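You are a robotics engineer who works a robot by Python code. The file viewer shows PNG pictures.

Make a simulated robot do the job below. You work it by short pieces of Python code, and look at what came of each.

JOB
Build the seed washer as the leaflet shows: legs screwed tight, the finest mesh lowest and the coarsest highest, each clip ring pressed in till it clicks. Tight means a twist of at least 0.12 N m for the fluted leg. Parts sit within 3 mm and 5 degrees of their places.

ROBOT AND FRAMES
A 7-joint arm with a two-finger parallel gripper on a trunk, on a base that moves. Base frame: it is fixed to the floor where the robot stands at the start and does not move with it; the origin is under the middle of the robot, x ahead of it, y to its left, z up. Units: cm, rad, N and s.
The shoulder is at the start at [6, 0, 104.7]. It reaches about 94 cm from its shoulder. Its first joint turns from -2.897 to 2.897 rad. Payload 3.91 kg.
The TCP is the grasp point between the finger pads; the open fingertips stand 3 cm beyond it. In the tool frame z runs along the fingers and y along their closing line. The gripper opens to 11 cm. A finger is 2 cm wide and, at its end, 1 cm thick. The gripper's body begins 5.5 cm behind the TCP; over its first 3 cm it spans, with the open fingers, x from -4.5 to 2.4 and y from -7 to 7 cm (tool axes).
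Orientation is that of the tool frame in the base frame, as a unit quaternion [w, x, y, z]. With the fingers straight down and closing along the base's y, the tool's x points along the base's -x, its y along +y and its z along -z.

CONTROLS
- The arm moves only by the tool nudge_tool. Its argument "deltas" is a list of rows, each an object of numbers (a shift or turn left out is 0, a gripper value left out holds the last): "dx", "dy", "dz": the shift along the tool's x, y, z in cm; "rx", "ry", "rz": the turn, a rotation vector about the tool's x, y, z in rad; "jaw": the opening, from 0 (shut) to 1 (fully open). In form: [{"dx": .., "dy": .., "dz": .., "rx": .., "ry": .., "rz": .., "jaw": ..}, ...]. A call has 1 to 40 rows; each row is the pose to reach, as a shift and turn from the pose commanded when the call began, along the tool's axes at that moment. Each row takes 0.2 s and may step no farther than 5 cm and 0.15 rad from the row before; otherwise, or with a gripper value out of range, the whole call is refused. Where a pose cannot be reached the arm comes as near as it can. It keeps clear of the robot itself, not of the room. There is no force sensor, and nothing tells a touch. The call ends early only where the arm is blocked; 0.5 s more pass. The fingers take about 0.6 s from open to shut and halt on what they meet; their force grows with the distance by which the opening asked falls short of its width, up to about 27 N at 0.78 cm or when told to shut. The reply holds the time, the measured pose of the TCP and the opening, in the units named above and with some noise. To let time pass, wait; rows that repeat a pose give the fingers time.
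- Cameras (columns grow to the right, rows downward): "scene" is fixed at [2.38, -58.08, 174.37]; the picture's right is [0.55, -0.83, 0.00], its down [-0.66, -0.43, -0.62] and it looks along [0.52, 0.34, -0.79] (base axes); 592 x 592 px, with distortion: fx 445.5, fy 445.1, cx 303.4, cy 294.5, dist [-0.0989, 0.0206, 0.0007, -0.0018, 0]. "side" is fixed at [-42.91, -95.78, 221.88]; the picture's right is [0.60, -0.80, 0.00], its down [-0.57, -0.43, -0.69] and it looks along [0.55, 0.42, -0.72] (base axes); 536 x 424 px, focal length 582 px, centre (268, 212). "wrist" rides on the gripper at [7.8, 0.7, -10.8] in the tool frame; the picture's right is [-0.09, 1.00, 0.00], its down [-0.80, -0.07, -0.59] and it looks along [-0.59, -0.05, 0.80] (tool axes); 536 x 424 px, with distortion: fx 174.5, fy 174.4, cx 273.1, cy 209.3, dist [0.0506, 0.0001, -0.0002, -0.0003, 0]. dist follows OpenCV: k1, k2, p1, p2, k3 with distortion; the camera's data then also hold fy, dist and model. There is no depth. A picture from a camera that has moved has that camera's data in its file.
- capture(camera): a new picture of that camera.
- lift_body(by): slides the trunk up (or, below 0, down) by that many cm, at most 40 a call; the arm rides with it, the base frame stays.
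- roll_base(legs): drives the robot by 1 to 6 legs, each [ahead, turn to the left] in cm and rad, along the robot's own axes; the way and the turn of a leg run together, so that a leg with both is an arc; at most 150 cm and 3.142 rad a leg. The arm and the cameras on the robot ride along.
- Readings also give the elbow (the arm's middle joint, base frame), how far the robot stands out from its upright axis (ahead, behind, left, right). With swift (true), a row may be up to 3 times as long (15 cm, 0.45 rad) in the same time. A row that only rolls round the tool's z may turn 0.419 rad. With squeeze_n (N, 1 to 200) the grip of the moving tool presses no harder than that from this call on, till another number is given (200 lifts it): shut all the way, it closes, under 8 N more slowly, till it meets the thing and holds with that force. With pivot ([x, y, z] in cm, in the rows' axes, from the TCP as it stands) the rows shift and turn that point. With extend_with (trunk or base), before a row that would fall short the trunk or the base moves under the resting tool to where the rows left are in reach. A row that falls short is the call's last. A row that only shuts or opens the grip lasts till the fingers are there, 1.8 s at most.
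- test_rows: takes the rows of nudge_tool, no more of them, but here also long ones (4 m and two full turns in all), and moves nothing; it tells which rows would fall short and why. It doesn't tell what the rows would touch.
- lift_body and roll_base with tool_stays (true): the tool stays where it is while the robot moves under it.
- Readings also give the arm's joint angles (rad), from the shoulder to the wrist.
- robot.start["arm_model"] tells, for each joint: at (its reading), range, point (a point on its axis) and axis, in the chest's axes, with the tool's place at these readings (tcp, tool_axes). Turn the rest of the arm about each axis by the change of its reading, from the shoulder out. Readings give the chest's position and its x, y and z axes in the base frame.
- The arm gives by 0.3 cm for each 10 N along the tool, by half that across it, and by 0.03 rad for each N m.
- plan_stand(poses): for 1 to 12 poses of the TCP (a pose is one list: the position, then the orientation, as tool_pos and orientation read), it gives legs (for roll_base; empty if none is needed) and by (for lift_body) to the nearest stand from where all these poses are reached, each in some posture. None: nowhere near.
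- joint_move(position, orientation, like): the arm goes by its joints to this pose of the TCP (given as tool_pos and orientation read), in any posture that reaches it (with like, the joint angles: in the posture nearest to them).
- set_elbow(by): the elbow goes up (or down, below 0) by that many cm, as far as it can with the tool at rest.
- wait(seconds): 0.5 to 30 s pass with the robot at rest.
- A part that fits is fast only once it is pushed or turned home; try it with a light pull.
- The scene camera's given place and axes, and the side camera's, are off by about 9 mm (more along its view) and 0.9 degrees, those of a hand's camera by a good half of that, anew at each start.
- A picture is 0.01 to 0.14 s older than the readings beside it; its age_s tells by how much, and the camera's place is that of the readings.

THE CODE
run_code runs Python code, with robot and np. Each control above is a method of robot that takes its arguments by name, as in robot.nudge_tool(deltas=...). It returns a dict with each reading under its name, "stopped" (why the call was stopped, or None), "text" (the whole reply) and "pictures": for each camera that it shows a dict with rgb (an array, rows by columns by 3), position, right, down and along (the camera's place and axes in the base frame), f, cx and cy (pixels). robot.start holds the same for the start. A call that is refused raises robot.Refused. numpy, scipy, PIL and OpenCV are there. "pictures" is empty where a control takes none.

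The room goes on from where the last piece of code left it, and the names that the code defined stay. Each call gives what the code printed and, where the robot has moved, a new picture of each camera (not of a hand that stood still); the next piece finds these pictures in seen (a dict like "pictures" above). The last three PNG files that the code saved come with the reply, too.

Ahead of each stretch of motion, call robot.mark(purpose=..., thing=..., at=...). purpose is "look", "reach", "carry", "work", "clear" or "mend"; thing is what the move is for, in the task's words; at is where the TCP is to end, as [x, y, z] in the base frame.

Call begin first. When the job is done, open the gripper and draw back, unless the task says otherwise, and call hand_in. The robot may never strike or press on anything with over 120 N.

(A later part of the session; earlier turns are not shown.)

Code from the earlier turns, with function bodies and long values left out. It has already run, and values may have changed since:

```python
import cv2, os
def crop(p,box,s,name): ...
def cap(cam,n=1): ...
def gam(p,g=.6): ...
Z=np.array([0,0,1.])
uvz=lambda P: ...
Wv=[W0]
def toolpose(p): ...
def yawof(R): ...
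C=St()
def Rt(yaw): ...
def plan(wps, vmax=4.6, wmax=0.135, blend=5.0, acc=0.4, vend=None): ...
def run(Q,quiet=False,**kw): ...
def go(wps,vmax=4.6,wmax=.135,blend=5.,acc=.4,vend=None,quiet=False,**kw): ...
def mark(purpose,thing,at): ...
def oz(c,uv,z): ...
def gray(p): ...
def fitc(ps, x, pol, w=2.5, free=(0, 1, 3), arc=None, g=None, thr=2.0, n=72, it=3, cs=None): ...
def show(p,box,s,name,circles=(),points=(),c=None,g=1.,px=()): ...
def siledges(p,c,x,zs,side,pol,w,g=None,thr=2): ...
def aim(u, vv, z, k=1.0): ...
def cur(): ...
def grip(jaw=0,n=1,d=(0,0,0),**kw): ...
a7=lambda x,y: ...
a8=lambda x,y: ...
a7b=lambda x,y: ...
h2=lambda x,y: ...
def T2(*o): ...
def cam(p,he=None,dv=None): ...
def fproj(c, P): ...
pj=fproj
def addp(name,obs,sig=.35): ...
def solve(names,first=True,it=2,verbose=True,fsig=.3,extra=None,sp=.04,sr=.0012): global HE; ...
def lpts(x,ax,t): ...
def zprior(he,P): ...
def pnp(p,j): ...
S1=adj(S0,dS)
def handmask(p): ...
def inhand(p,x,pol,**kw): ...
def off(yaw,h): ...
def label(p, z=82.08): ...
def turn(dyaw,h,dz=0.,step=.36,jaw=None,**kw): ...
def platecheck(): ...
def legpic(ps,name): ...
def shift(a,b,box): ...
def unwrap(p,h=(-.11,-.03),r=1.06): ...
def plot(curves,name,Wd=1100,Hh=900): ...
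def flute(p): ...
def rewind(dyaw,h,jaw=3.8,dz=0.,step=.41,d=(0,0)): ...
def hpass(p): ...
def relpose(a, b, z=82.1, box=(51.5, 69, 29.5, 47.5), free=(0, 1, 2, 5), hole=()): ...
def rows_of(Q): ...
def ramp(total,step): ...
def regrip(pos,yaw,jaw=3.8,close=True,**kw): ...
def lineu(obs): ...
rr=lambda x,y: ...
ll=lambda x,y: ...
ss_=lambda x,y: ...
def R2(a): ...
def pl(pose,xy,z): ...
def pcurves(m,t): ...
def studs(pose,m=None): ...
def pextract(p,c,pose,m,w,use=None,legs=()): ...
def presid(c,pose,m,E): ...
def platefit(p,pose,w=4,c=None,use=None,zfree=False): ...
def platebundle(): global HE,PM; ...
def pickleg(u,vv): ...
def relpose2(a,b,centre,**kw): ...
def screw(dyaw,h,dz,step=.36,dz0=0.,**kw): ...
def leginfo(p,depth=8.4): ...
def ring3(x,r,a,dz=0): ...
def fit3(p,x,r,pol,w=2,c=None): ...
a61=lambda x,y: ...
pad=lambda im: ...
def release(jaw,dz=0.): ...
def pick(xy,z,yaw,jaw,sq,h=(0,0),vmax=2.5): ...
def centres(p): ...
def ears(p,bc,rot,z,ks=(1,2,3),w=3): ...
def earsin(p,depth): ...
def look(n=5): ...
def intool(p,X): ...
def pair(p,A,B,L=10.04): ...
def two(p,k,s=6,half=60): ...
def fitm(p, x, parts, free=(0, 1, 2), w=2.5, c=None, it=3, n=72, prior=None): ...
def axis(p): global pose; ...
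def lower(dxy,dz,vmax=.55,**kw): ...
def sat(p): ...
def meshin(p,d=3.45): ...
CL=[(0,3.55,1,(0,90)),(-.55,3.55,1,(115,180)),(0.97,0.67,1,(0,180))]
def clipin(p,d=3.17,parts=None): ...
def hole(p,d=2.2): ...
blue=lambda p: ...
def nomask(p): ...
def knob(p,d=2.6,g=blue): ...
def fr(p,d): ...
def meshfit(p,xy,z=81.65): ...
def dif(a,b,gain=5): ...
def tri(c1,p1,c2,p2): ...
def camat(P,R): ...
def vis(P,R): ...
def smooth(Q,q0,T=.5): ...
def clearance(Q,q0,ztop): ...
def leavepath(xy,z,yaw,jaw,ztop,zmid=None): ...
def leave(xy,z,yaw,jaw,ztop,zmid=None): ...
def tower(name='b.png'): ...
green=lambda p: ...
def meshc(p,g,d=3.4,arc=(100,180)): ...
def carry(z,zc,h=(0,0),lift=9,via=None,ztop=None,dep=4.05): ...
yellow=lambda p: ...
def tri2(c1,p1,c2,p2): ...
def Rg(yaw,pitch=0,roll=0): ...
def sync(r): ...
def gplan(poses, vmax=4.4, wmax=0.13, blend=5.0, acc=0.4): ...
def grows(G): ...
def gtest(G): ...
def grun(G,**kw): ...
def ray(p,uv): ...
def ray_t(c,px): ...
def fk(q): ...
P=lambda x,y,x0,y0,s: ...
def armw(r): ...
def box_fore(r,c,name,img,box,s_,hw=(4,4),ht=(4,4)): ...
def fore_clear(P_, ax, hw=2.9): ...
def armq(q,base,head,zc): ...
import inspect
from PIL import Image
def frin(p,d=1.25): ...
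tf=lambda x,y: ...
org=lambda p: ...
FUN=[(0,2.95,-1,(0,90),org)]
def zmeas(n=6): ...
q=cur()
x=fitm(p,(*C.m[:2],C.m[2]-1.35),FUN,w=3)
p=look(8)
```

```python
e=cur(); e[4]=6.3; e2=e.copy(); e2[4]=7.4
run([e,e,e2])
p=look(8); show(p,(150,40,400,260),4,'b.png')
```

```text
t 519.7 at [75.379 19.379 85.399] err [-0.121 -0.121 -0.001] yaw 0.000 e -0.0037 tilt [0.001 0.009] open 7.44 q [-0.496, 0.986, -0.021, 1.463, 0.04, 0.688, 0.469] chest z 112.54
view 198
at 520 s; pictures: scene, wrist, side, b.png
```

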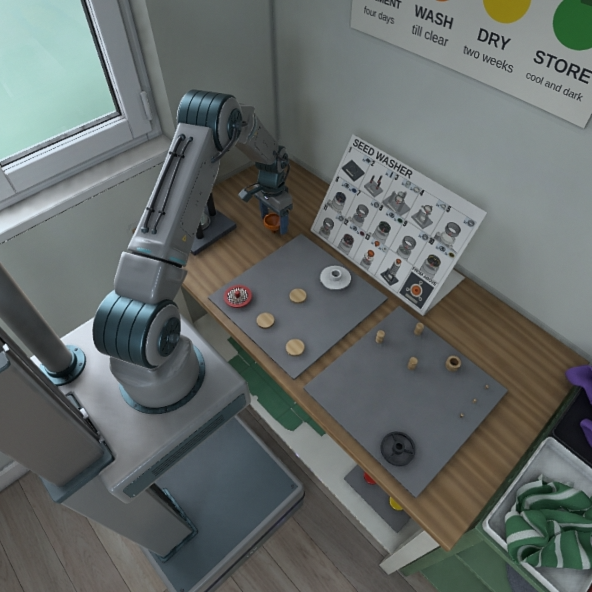

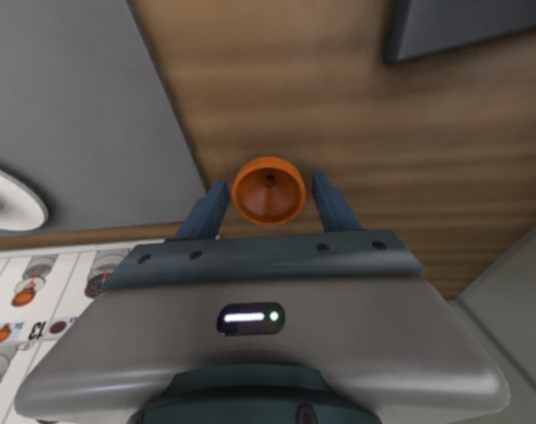

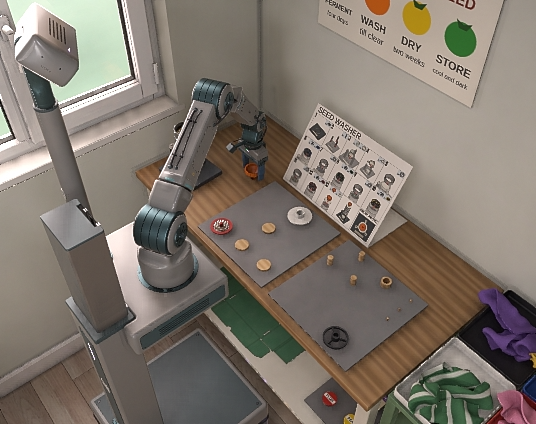

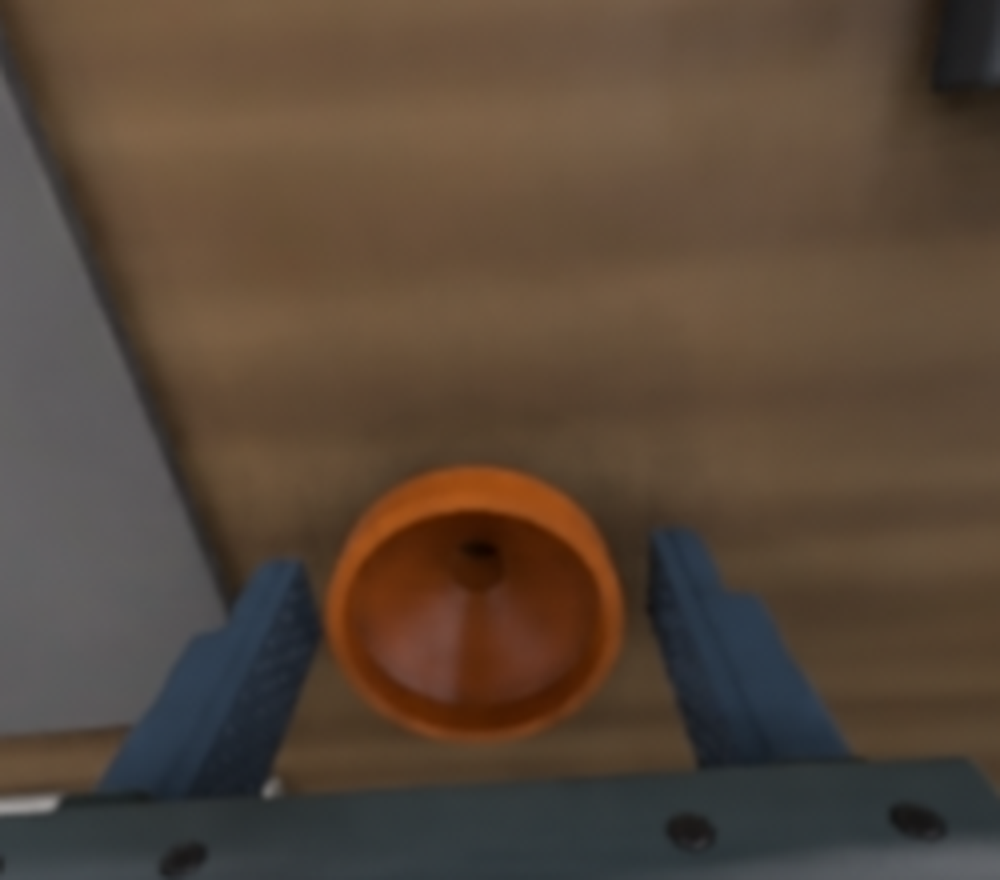

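```python
mark('mend','clip ring, to clear the mat',(51.6,-47.4,84.55))
p=leave((51.7,-47.3),87.7,0,4.2,84.2)
print(CL); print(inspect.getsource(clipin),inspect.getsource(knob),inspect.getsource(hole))
show(p,(150,40,400,260),4,'b.png')
```

```text
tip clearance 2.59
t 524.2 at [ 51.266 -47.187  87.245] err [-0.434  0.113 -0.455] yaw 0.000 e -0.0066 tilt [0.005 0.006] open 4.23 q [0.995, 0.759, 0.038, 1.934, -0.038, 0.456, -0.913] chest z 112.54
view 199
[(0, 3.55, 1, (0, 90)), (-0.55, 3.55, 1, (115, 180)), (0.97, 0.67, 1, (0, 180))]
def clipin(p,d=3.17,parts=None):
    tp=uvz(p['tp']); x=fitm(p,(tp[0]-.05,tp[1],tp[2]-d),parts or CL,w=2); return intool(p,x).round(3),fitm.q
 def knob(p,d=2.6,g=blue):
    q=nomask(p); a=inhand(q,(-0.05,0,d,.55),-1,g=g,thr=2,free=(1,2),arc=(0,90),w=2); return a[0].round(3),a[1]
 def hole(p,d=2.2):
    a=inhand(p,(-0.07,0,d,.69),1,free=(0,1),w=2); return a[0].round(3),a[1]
at 524 s; pictures: scene, wrist, side, b.png
```

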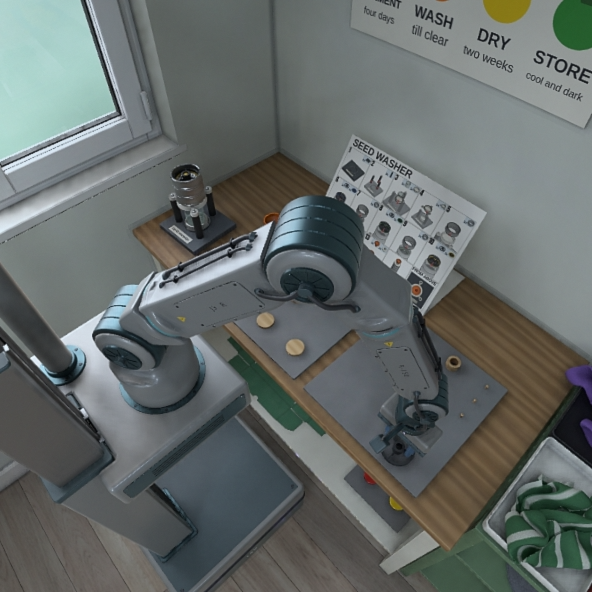

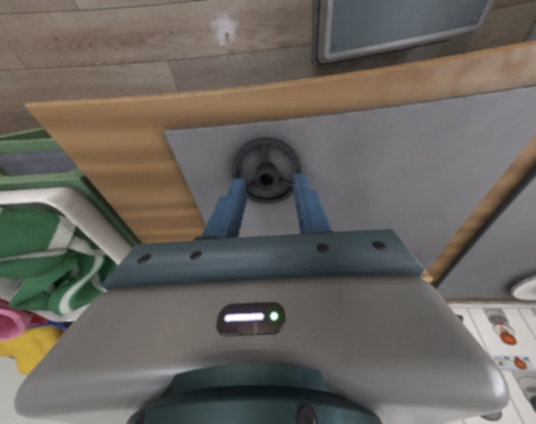

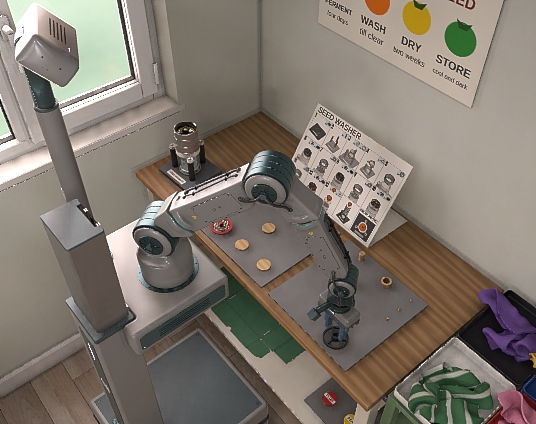

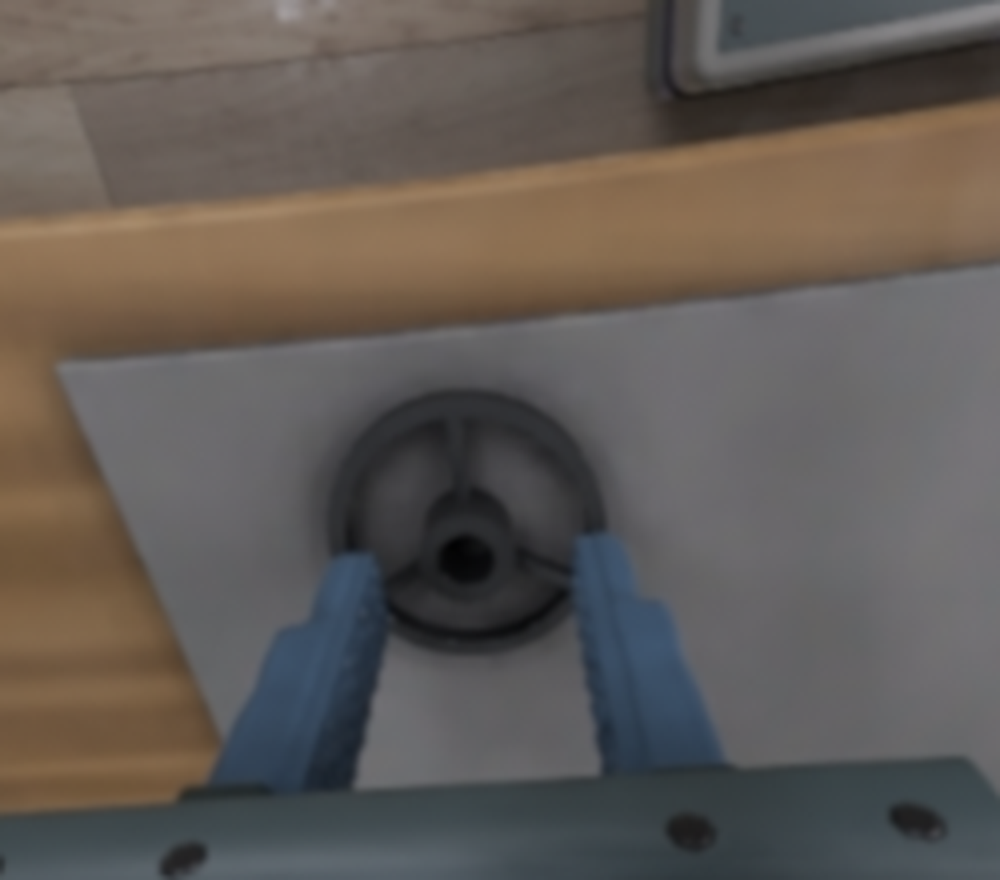

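```python
p=Wv[199]; x=fitm(p,(51.5,-47.35,81.4),CL,w=3); print(x,fitm.q,intool(p,x))
assert abs(x[2]-81.4)<.3
C.err[2]=-.3
p=pick(x[:2]-[.05,0],x[2]+3.2,0,3.8,20); print(C.r['opening'],clipin(p)); zc_=C.m[2]
assert 2<C.r['opening']<2.5
mark('mend','clip ring, to clear the mat',(63.3,-14.3,84.6))
go([(None,None,88.8),(58,-24,88.8),(63.3,-14.3,87.5),(63.3,-14.3,85.2)],blend=[2,5,1.5],vmax=4)
p=look(8); print(clipin(p),zc_,C.m); show(p,(150,40,400,260),4,'b.png')
```

```text
[ 51.542 -47.522  81.53 ] [(19, 0.02, 0.05), (26, -0.05, 0.08), (72, 0.06, 0.11)] [-0.25  -0.37   5.714]
t 526.5 at [ 51.481 -47.706  84.655] err [-0.446 -0.072 -0.375] yaw 0.000 e -0.0060 tilt [0.005 0.009] open 2.3 q [0.991, 0.822, 0.037, 1.908, -0.042, 0.415, -0.909] chest z 112.54
view 200
2.3 (array([ 0.007, -0.002,  3.142]), [(13, 0.09, 0.09), (26, -0.08, 0.12), (72, 0.09, 0.13)])
t 529.4 at [ 63.112 -14.174  84.823] err [-0.188  0.126 -0.377] yaw 0.000 e -0.0084 tilt [0.005 0.009] open 2.3 q [0.131, 0.726, -0.026, 2.182, 0.12, 0.232, -0.248] chest z 112.54
view 201
(array([-0.009, -0.016,  3.179]), [(13, 0.03, 0.03), (26, -0.08, 0.12), (72, 0.24, 0.24)]) 84.65507096522728 [ 63.112 -14.174  84.823]
at 529 s; pictures: scene, wrist, side, b.png
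```

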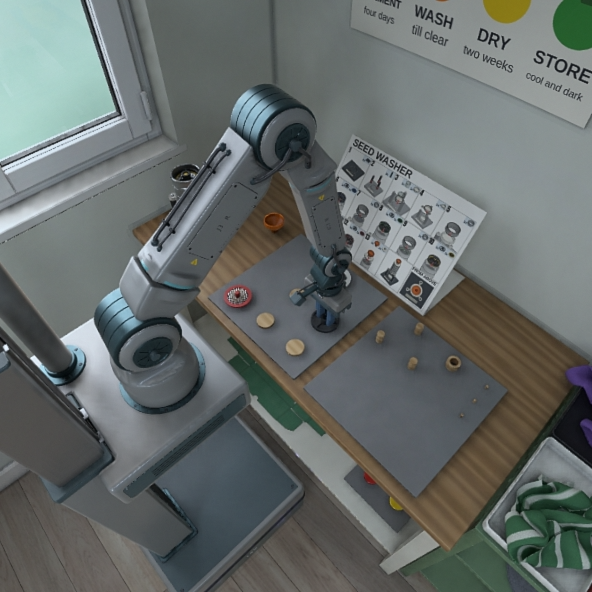

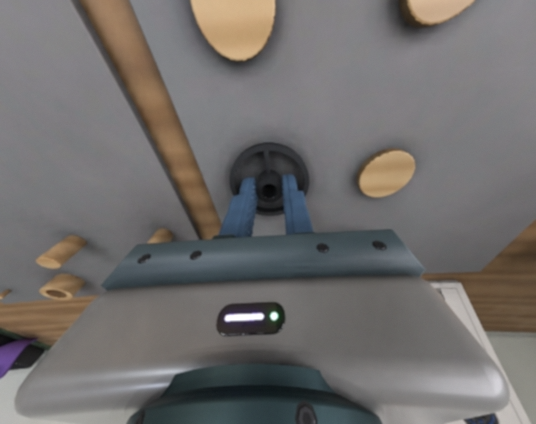

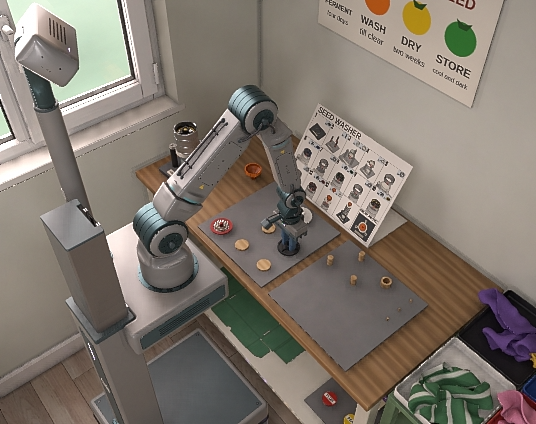

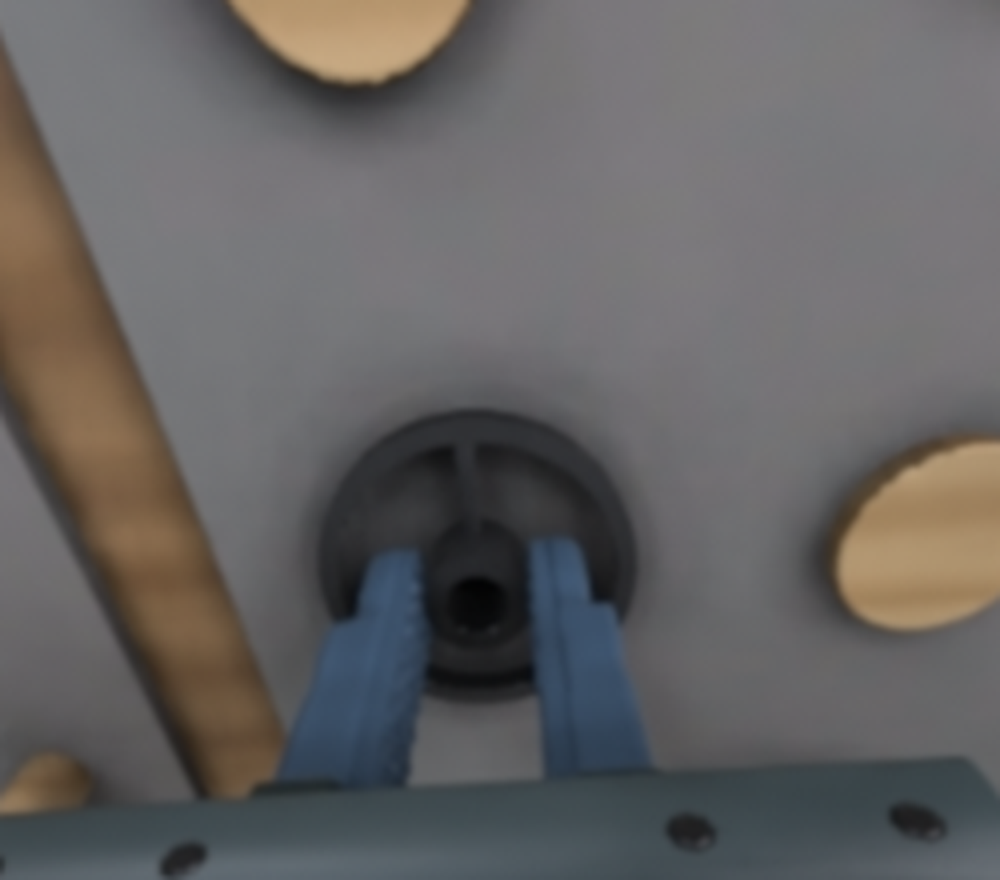

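```python
grip(0,n=1,d=(0,0,-.17),quiet=True); release(4.0)
mark('mend','mat, as a hook for the fallen frame',(68.9,-37.3,85))
Q=plan([(None,None,91.5),(69.1,-37.3,91.5),(69.1,-37.3,89.3)],blend=[2,2],vmax=4)
print(clearance(Q,cur(),82.5)); run(Q)
p=look(10); show(p,(130,20,420,280),3.5,'b.png')
c=cam(Wv[199]); q=lambda X,Y:(150+(X+.5)/4-.5,40+(Y+.5)/4-.5)
print('table edge',[oz(c,q(*e),80.45)[0].round(2) for e in ((10,222),(500,168),(990,104))],'mat edge',[oz(c,q(*e),80.8)[0].round(2) for e in ((57,362),(500,322),(990,264))])
print('peg',fitc([Wv[191],Wv[193],p],(69,-37.3,83.8,.85),-1,free=(0,1,2,3),w=3,g=org,arc=(0,100)),fitc.q)
```

```text
2.78
t 533.0 at [ 68.857 -37.44   88.804] err [-0.243 -0.14  -0.496] yaw 0.000 e -0.0060 tilt [0.005 0.007] open 4.0 q [0.56, 0.82, -0.026, 1.71, 0.052, 0.613, -0.602] chest z 112.54
view 202
table edge [array([ 44.24, -56.02,  80.45]), array([ 44.16, -46.01,  80.45]), array([ 44.28, -36.85,  80.45])] mat edge [array([ 46.75, -56.18,  80.8 ]), array([ 46.77, -46.24,  80.8 ]), array([ 46.84, -36.13,  80.8 ])]
peg [ 68.983 -37.307  83.654   0.872] (120, 0.29)
at 533 s; pictures: scene, wrist, side, b.png
```

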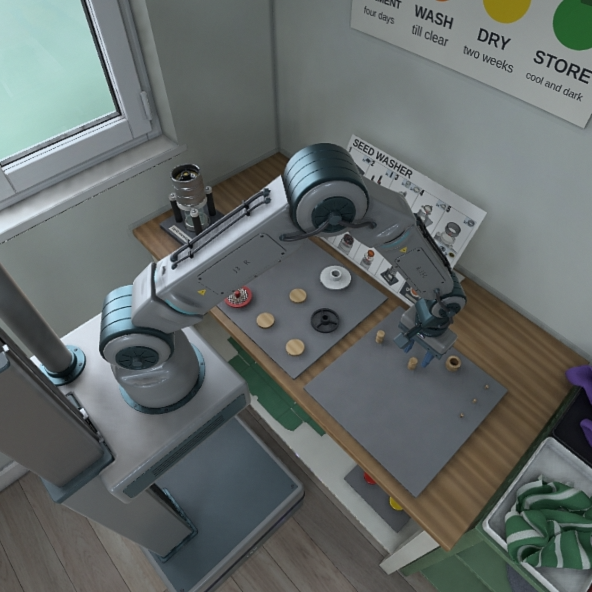

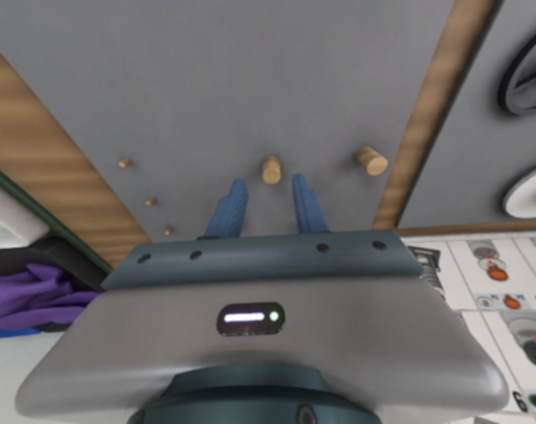

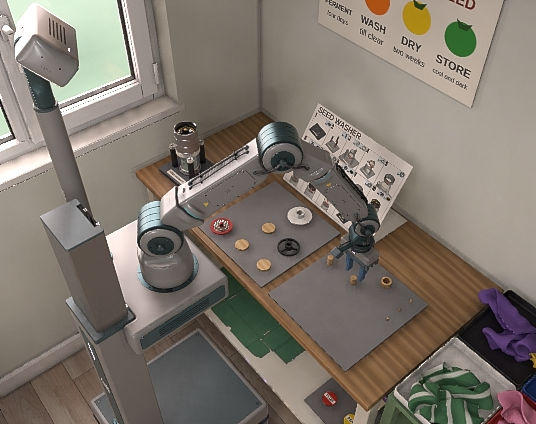

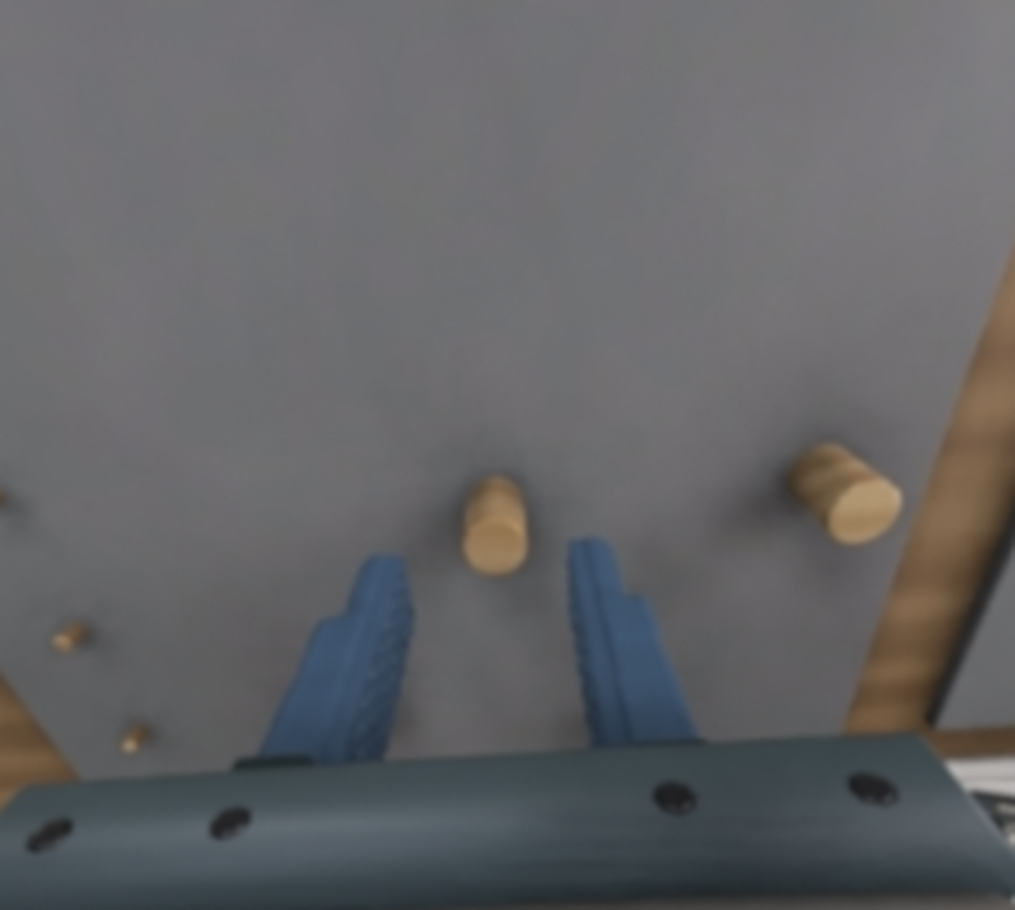

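```python
C.err[2]=-.35
p0=pick((68.97,-37.3),84.6,0,3.4,200); print(C.r['opening']); e0=C.m.copy(); s_=cap('scene',8)
grip(0,n=2,d=(-.6,0,0)); print(C.m-e0)
s2=cap('scene',8); box=(290,270,530,510)
A=np.array(crop(gam(s_,.8),box,4,'t.png')).astype(float); B=np.array(crop(gam(s2,.8),box,4,'t.png')).astype(float)
Image.fromarray(np.clip(128+3*(B-A),0,255).astype(np.uint8)).save('a.png')
```

```text
t 534.8 at [ 68.871 -37.125  84.63 ] err [-0.342  0.035 -0.32 ] yaw 0.000 e -0.0069 tilt [0.006 0.004] open 1.77 q [0.557, 0.906, -0.024, 1.696, 0.052, 0.538, -0.597] chest z 112.54
view 203
1.77
t 536.2 at [ 68.361 -37.22   84.433] err [-0.252 -0.06  -0.517] yaw 0.000 e -0.0067 tilt [0.006 0.004] open 1.77 q [0.564, 0.895, -0.023, 1.719, 0.052, 0.525, -0.602] chest z 112.54
[-0.51  -0.095 -0.198]
at 536 s; pictures: scene, wrist, side, t.png, a.png
```

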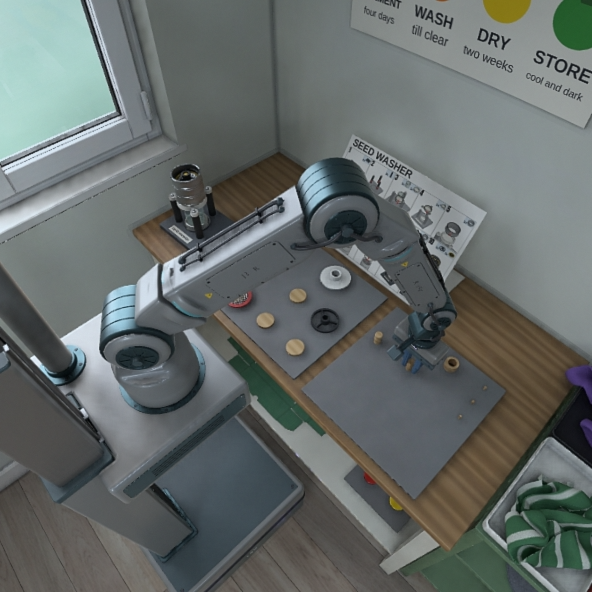

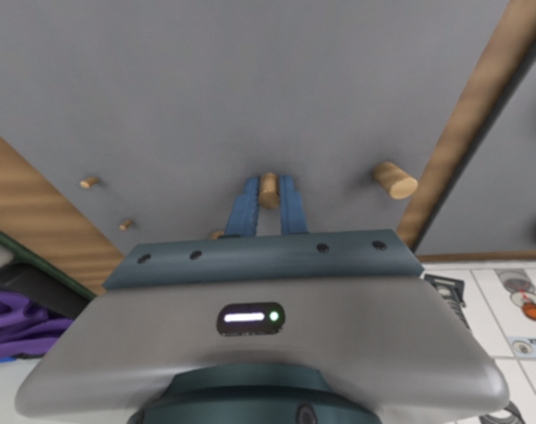

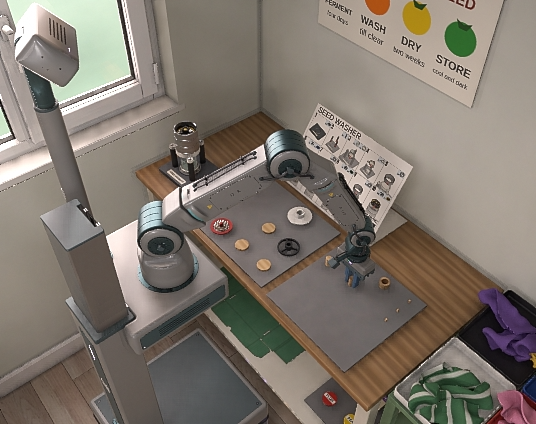

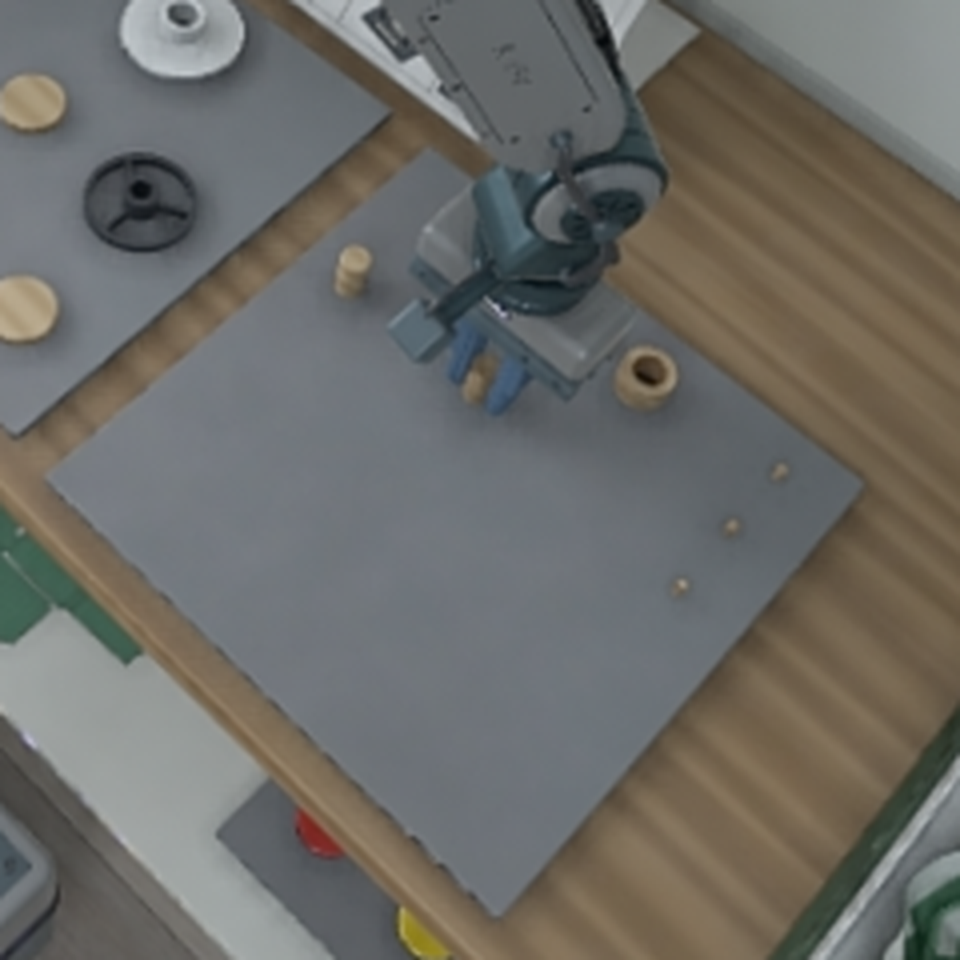

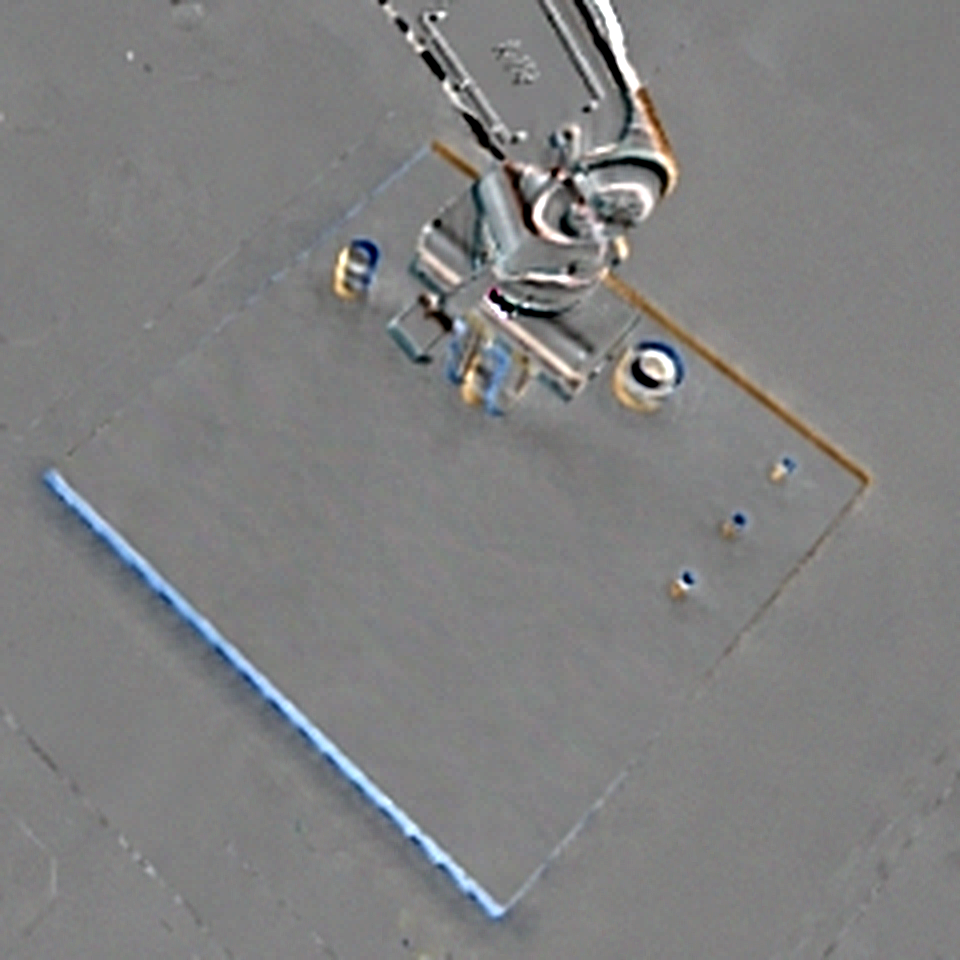

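```python
q=cur(); go([(q[0]-8.7,q[1],q[2]+.05)],vmax=2)
p=look(8); release(3.6)
c=cam(p); show(p,(0,0,536,424),2,'b.png')
s2=cap('scene',8); crop(gam(s2,.8),(250,290,500,540),4,'a.png')
```

```text
t 537.9 at [ 59.517 -37.006  84.627] err [-0.396  0.154 -0.373] yaw 0.000 e -0.0041 tilt [0.008 0.004] open 1.77 q [0.679, 0.796, -0.003, 1.986, 0.033, 0.358, -0.696] chest z 112.49
view 204
at 539 s; pictures: scene, wrist, side, b.png, a.png
```

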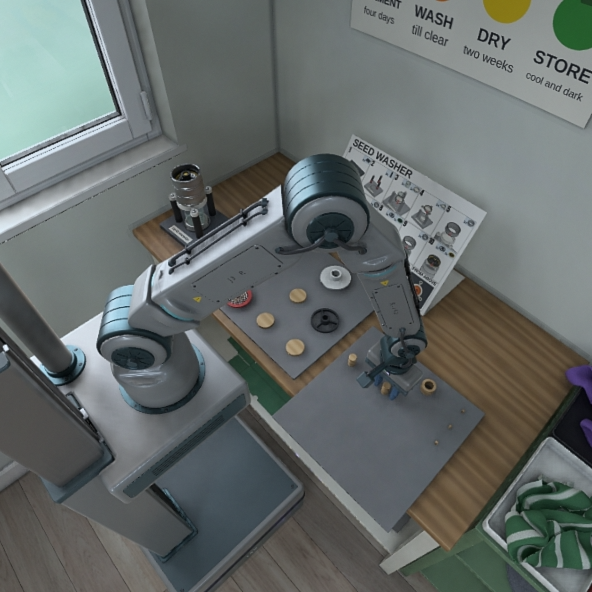

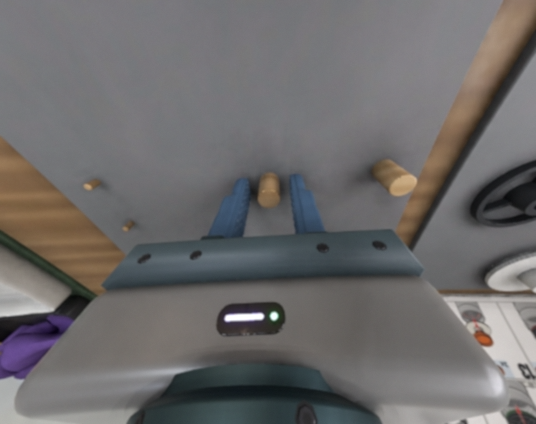

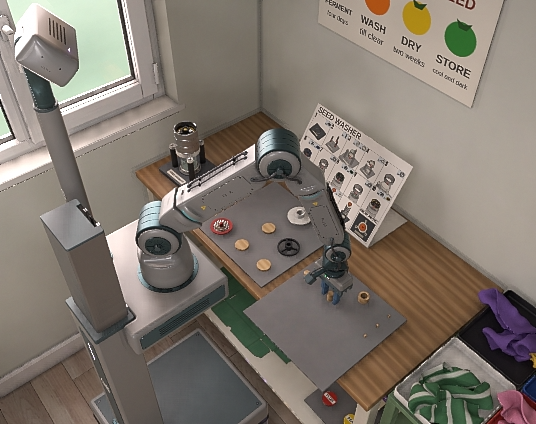

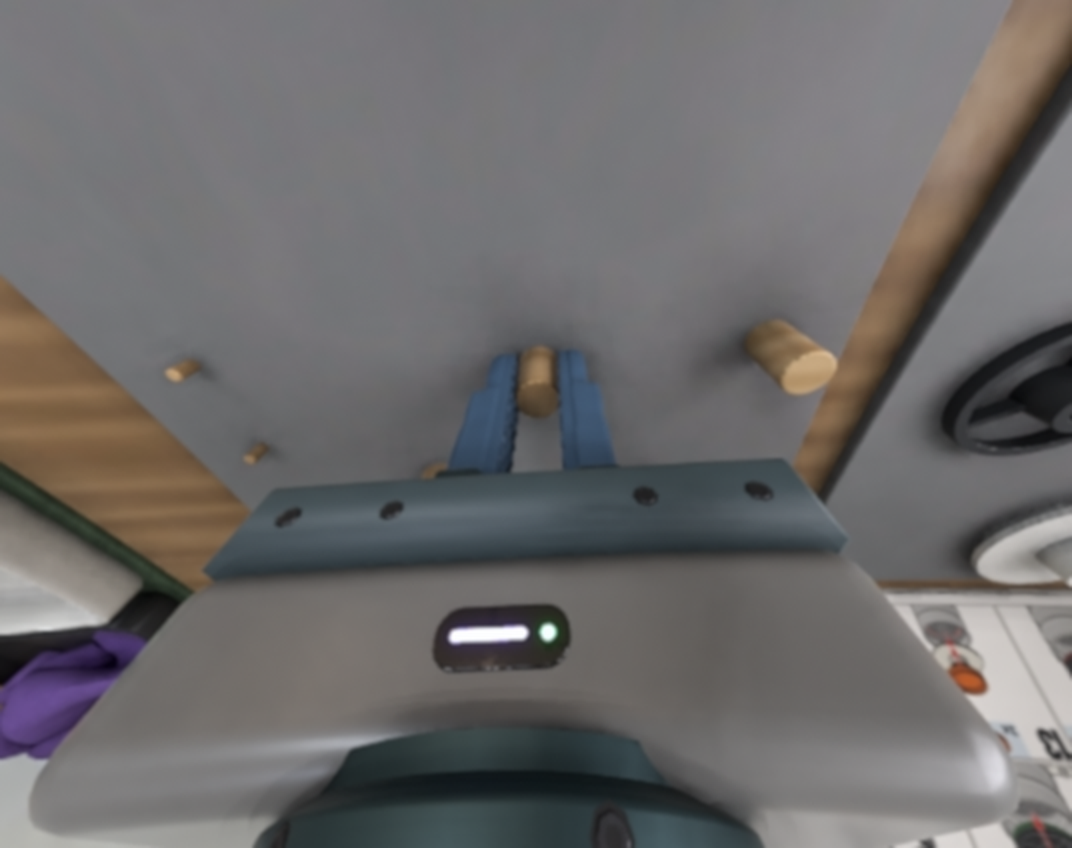

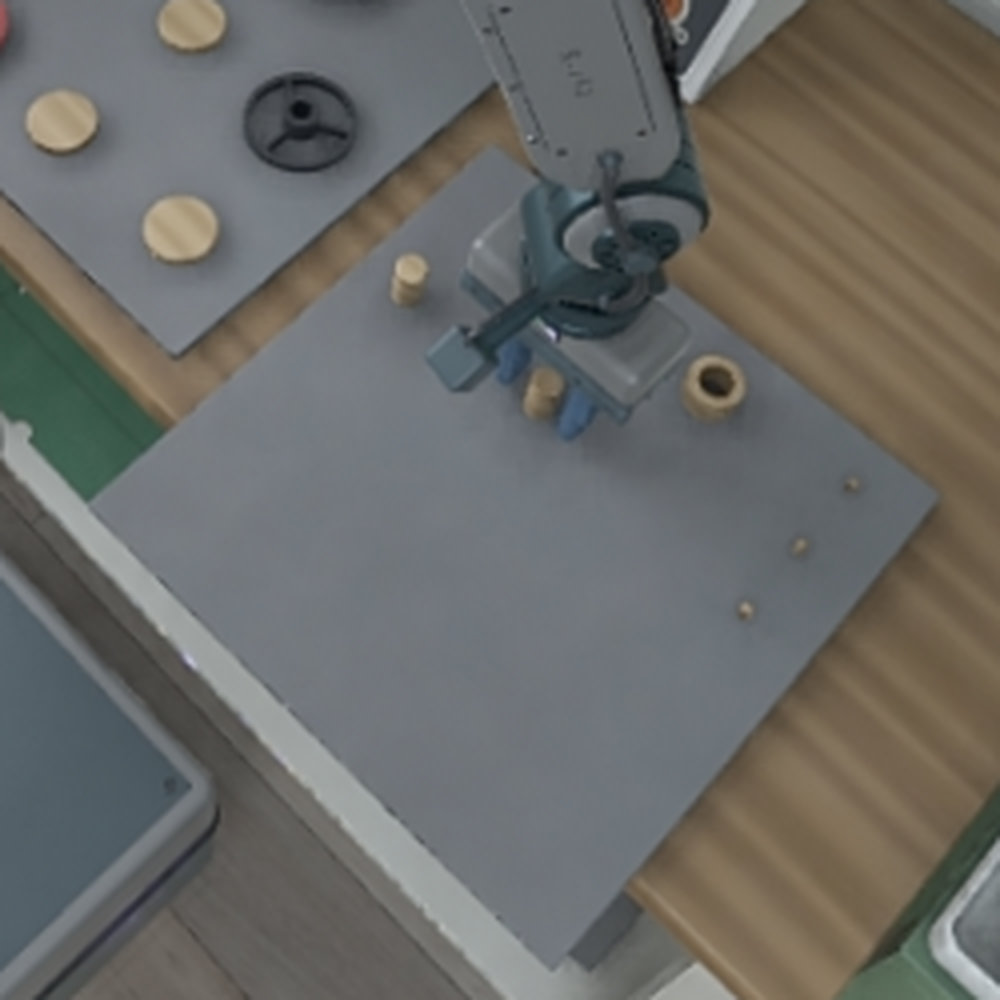

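```python
tf=lambda x,y:(250+(x+.5)/4-.5,290+(y+.5)/4-.5)
for n_,q in dict(nl=(88,503),nr=(555,969),fr=(940,495),fl=(494,146)).items(): print(n_,oz(S1,tf(*q),80.75).round(2))
mark('mend','mat, as a hook for the fallen frame',(40,-41.8,80.6))
go([(None,None,92)],vmax=3.5)
r=robot.roll_base(legs=[[-47,0]]); sync(r); C.R=Rt(0)
RP=Rg(0,np.pi/2,np.pi/2)
G=gplan([((24,-41.8,81.5),RP,4.5),((31,-41.8,80.75),RP,4.5)],blend=4); gtest(G)
# the whole way on, as long rows
GG=[(np.array(x,float),R,0) for x,R in [((24,-41.8,81.5),RP),((40,-41.8,80.7),RP),((38,-41.8,85),RP),((15,-33,99),Rg(0,1.3,np.pi/2)),((14,-20,101),Rg(0,.2,np.pi/2)),((14,-8,101),Rg(0,.1,0)),((13,5,101),Rg(0,.2,-np.pi/2)),((7,22,97),Rg(0,1.46,-np.pi/2))]]
print(robot.test_rows(deltas=grows(GG))['text'])
```

```text
nl [[ 36.94 -24.18  80.75]]
nr [[ 37.79 -57.28  80.75]]
fr [[ 71.76 -56.33  80.75]]
fl [[ 70.81 -23.54  80.75]]
t 540.3 at [ 59.367 -37.385  91.491] err [-0.546 -0.225 -0.509] yaw 0.000 e -0.0034 tilt [0.005 0.003] open 3.55 q [0.679, 0.637, -0.007, 2.005, 0.026, 0.497, -0.691] chest z 112.49
t 543.1 stopped None tcp [ 12.3 -37.7  91.5] robot [-29.1  -9.3   0. ] 0.001 elbow [ -3.4 -25.4 140.8] chest z 112.62 q [0.679, 0.635, -0.005, 2.005, 0.026, 0.497, -0.693]
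20 every row is in reach
every row is in reach
at 543 s; pictures: scene, wrist, side
```

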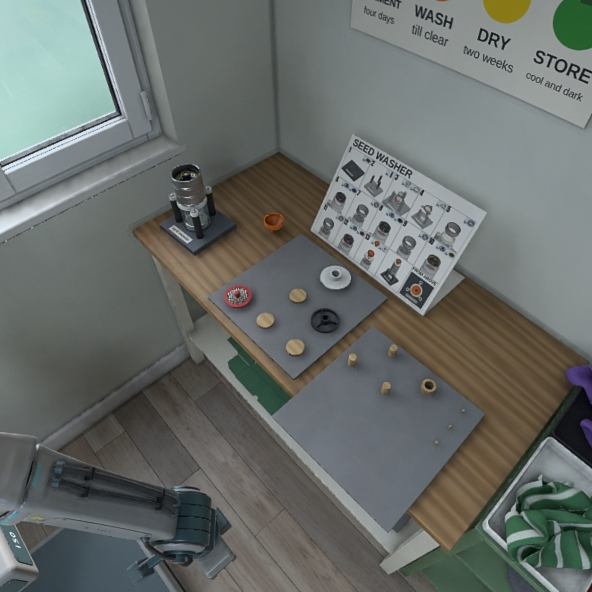

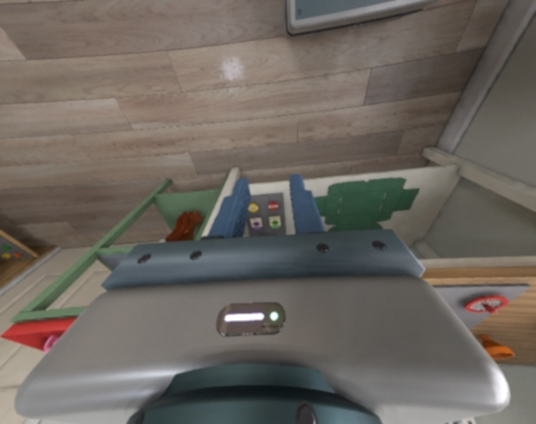

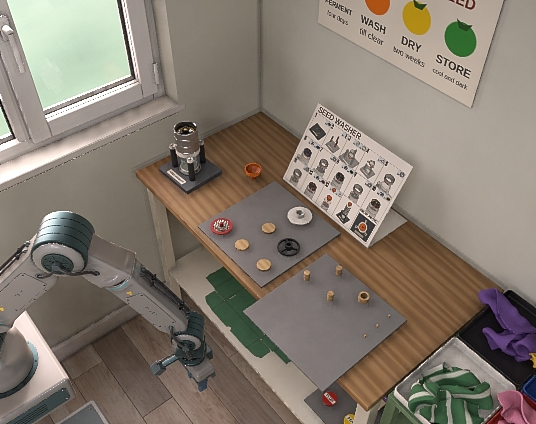

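```python
PY=-.10; RP=Rg(PY,np.pi/2,np.pi/2); dP=np.array([np.cos(PY),np.sin(PY),0]); TP=np.array([40.05,-41.4,80.65])
G=gplan([(TP-15*dP+[0,0,.8],RP,4.5),(TP-8*dP+[0,0,.15],RP,4.5)],blend=4); gtest(G); grun(G)
p=look(10); show(p,(120,60,420,300),3.6,'b.png',points=[(37.1,-24.1,80.8),(37.55,-40.7,80.8),(37.3,-32,80.8),(37.95,-57.1,80.8),(71.9,-56.2,80.8),(71,-23.5,80.8)])
print(p['tR'].T@Z)
```

```text
20 every row is in reach
t 550.2 stopped None tcp [ 32.  -41.1  81. ] robot [-29.1  -9.3   0. ] 0.003 elbow [-16.2 -45.1 101.7] chest z 112.47 q [1.456, 1.799, 0.935, 1.628, -1.169, -0.75, 1.0]
err [-0.056 -0.514  0.213] 0.02 open 4.48
view 205
[0.007 1.    0.008]
at 550 s; pictures: scene, wrist, side, b.png
```

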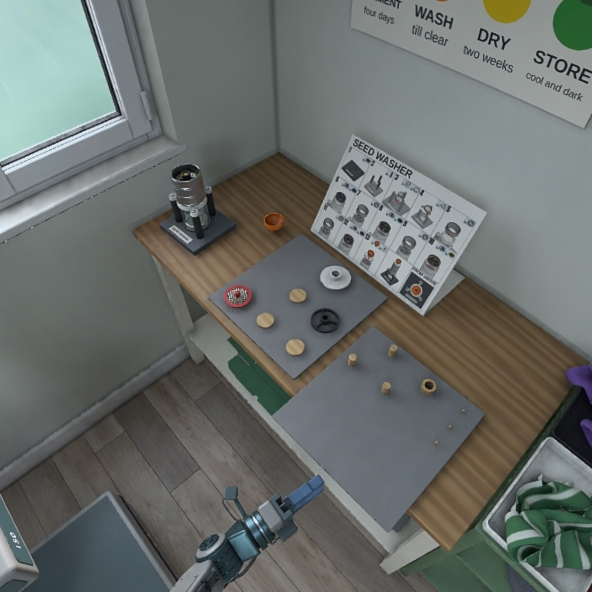

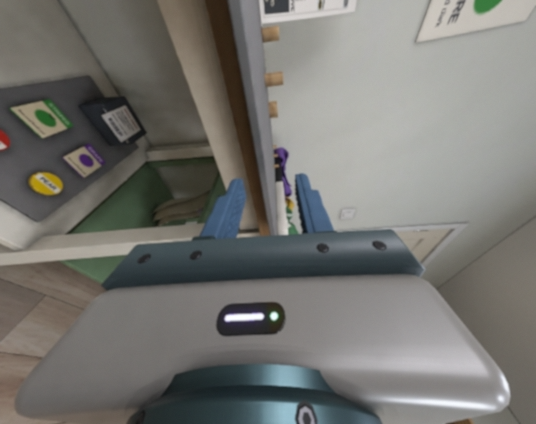

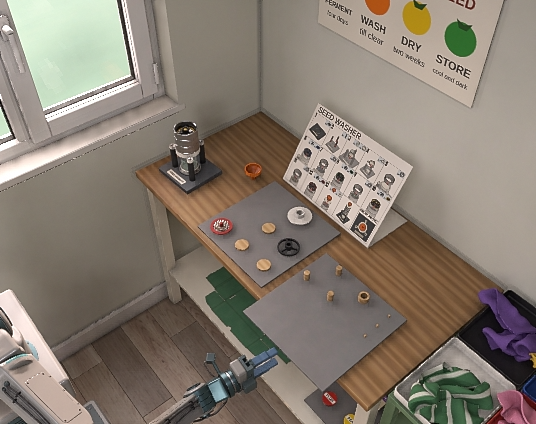

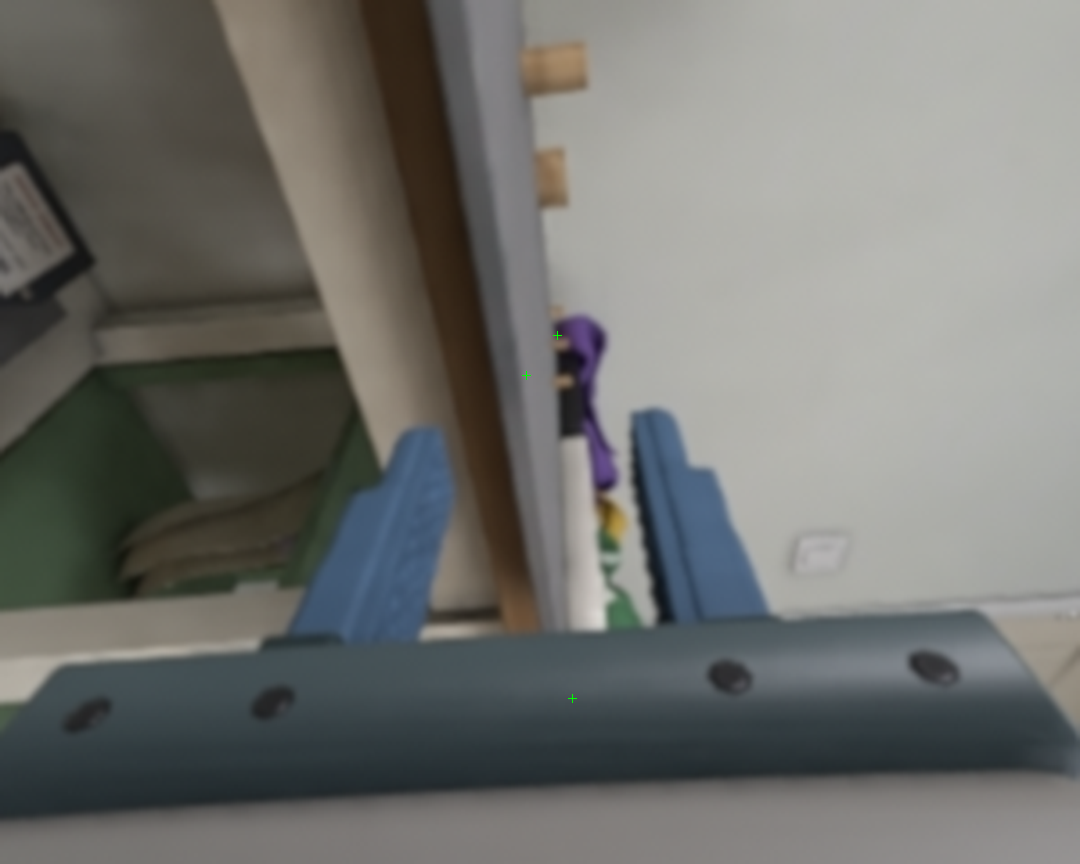

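```python
p=Wv[205]; c=cam(p); g_=gray(p) if callable(gray) else None
for v_ in (-35,-37,-39,-41,-43,-46):
    zs=np.arange(79.2,82.2,.1); P_=np.array([(37.55-.026*(v_+40.7),v_,z) for z in zs]); px=pj(c,P_)
    val=np.array([cv2.getRectSubPix(p['f32'],(1,1),(float(a),float(b)))[0,0] for a,b in px])
    print(v_,'blue',' '.join('%3d'%x for x in val[:,2]))
print('z    ',' '.join('%3d'%round((z-80)*10) for z in zs))
print(uvz(p['tp']),yawof(p['tR']),uvz(p['tR'][:,2]))
```

```text
-35 blue  24  23  22  21  20  19  19  31  60  81  88  89  91  94 108 125 130 131 131 130 127 124 119 114 120 140 148 149 151 153
-37 blue  25  23  21  20  18  17  17  29  55  73  80  81  82  88 105 124 130 130 129 128 128 127 125 120 129 155 162 161 161 162
-39 blue  25  24  23  21  20  19  22  37  60  78  84  84  85  90 106 122 130 130 129 128 127 127 124 117 113 112 113 126 143 153
-41 blue  25  23  23  21  21  22  25  37  58  75  82  84  85  91 106 122 130 131 130 129 127 124 114 104  95  89  87  82  65  53
-43 blue  25  24  22  22  21  22  28  46  70  89  96  97  99 105 116 125 129 129 129 129 128 125 118 117 127 137 144 149 156 162
-46 blue  27  26  25  25  25  27  34  51  72  88  96  99 102 108 119 127 130 130 130 128 122 120 128 139 149 155 161 168 173 175
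z      -8  -7  -6  -5  -4  -3  -2  -1   0   1   2   3   4   5   6   7   8   9  10  11  12  13  14  15  16  17  18  19  20  21
[ 32.034 -41.116  81.013] -1.9214099171966794 [ 0.993 -0.116  0.008]
at 550 s; pictures: none, as the robot has not moved
```

```python
TP=np.array([40.3,-41.2,80.2])
G=gplan([(TP-6.5*dP,RP,4.0),(TP,RP,3.4)],blend=1,vmax=2.2); grun(G)
p=look(10); show(p,(120,60,420,300),3.6,'b.png'); print(uvz(p['tp']),p['tR'].T@Z,uvz(p['tR'][:,2]))
```

```text
t 552.0 stopped None tcp [ 40.3 -41.6  80.4] robot [-29.1  -9.3   0. ] 0.003 elbow [ -8.8 -42.3 100.2] chest z 112.47 q [1.244, 1.834, 1.004, 1.351, -1.169, -0.686, 1.117]
err [-0.012 -0.384  0.189] 0.019 open 3.39
view 206
[ 40.288 -41.584  80.389] [0.012 1.    0.004] [ 0.993 -0.114  0.004]
at 552 s; pictures: scene, wrist, side, b.png
```

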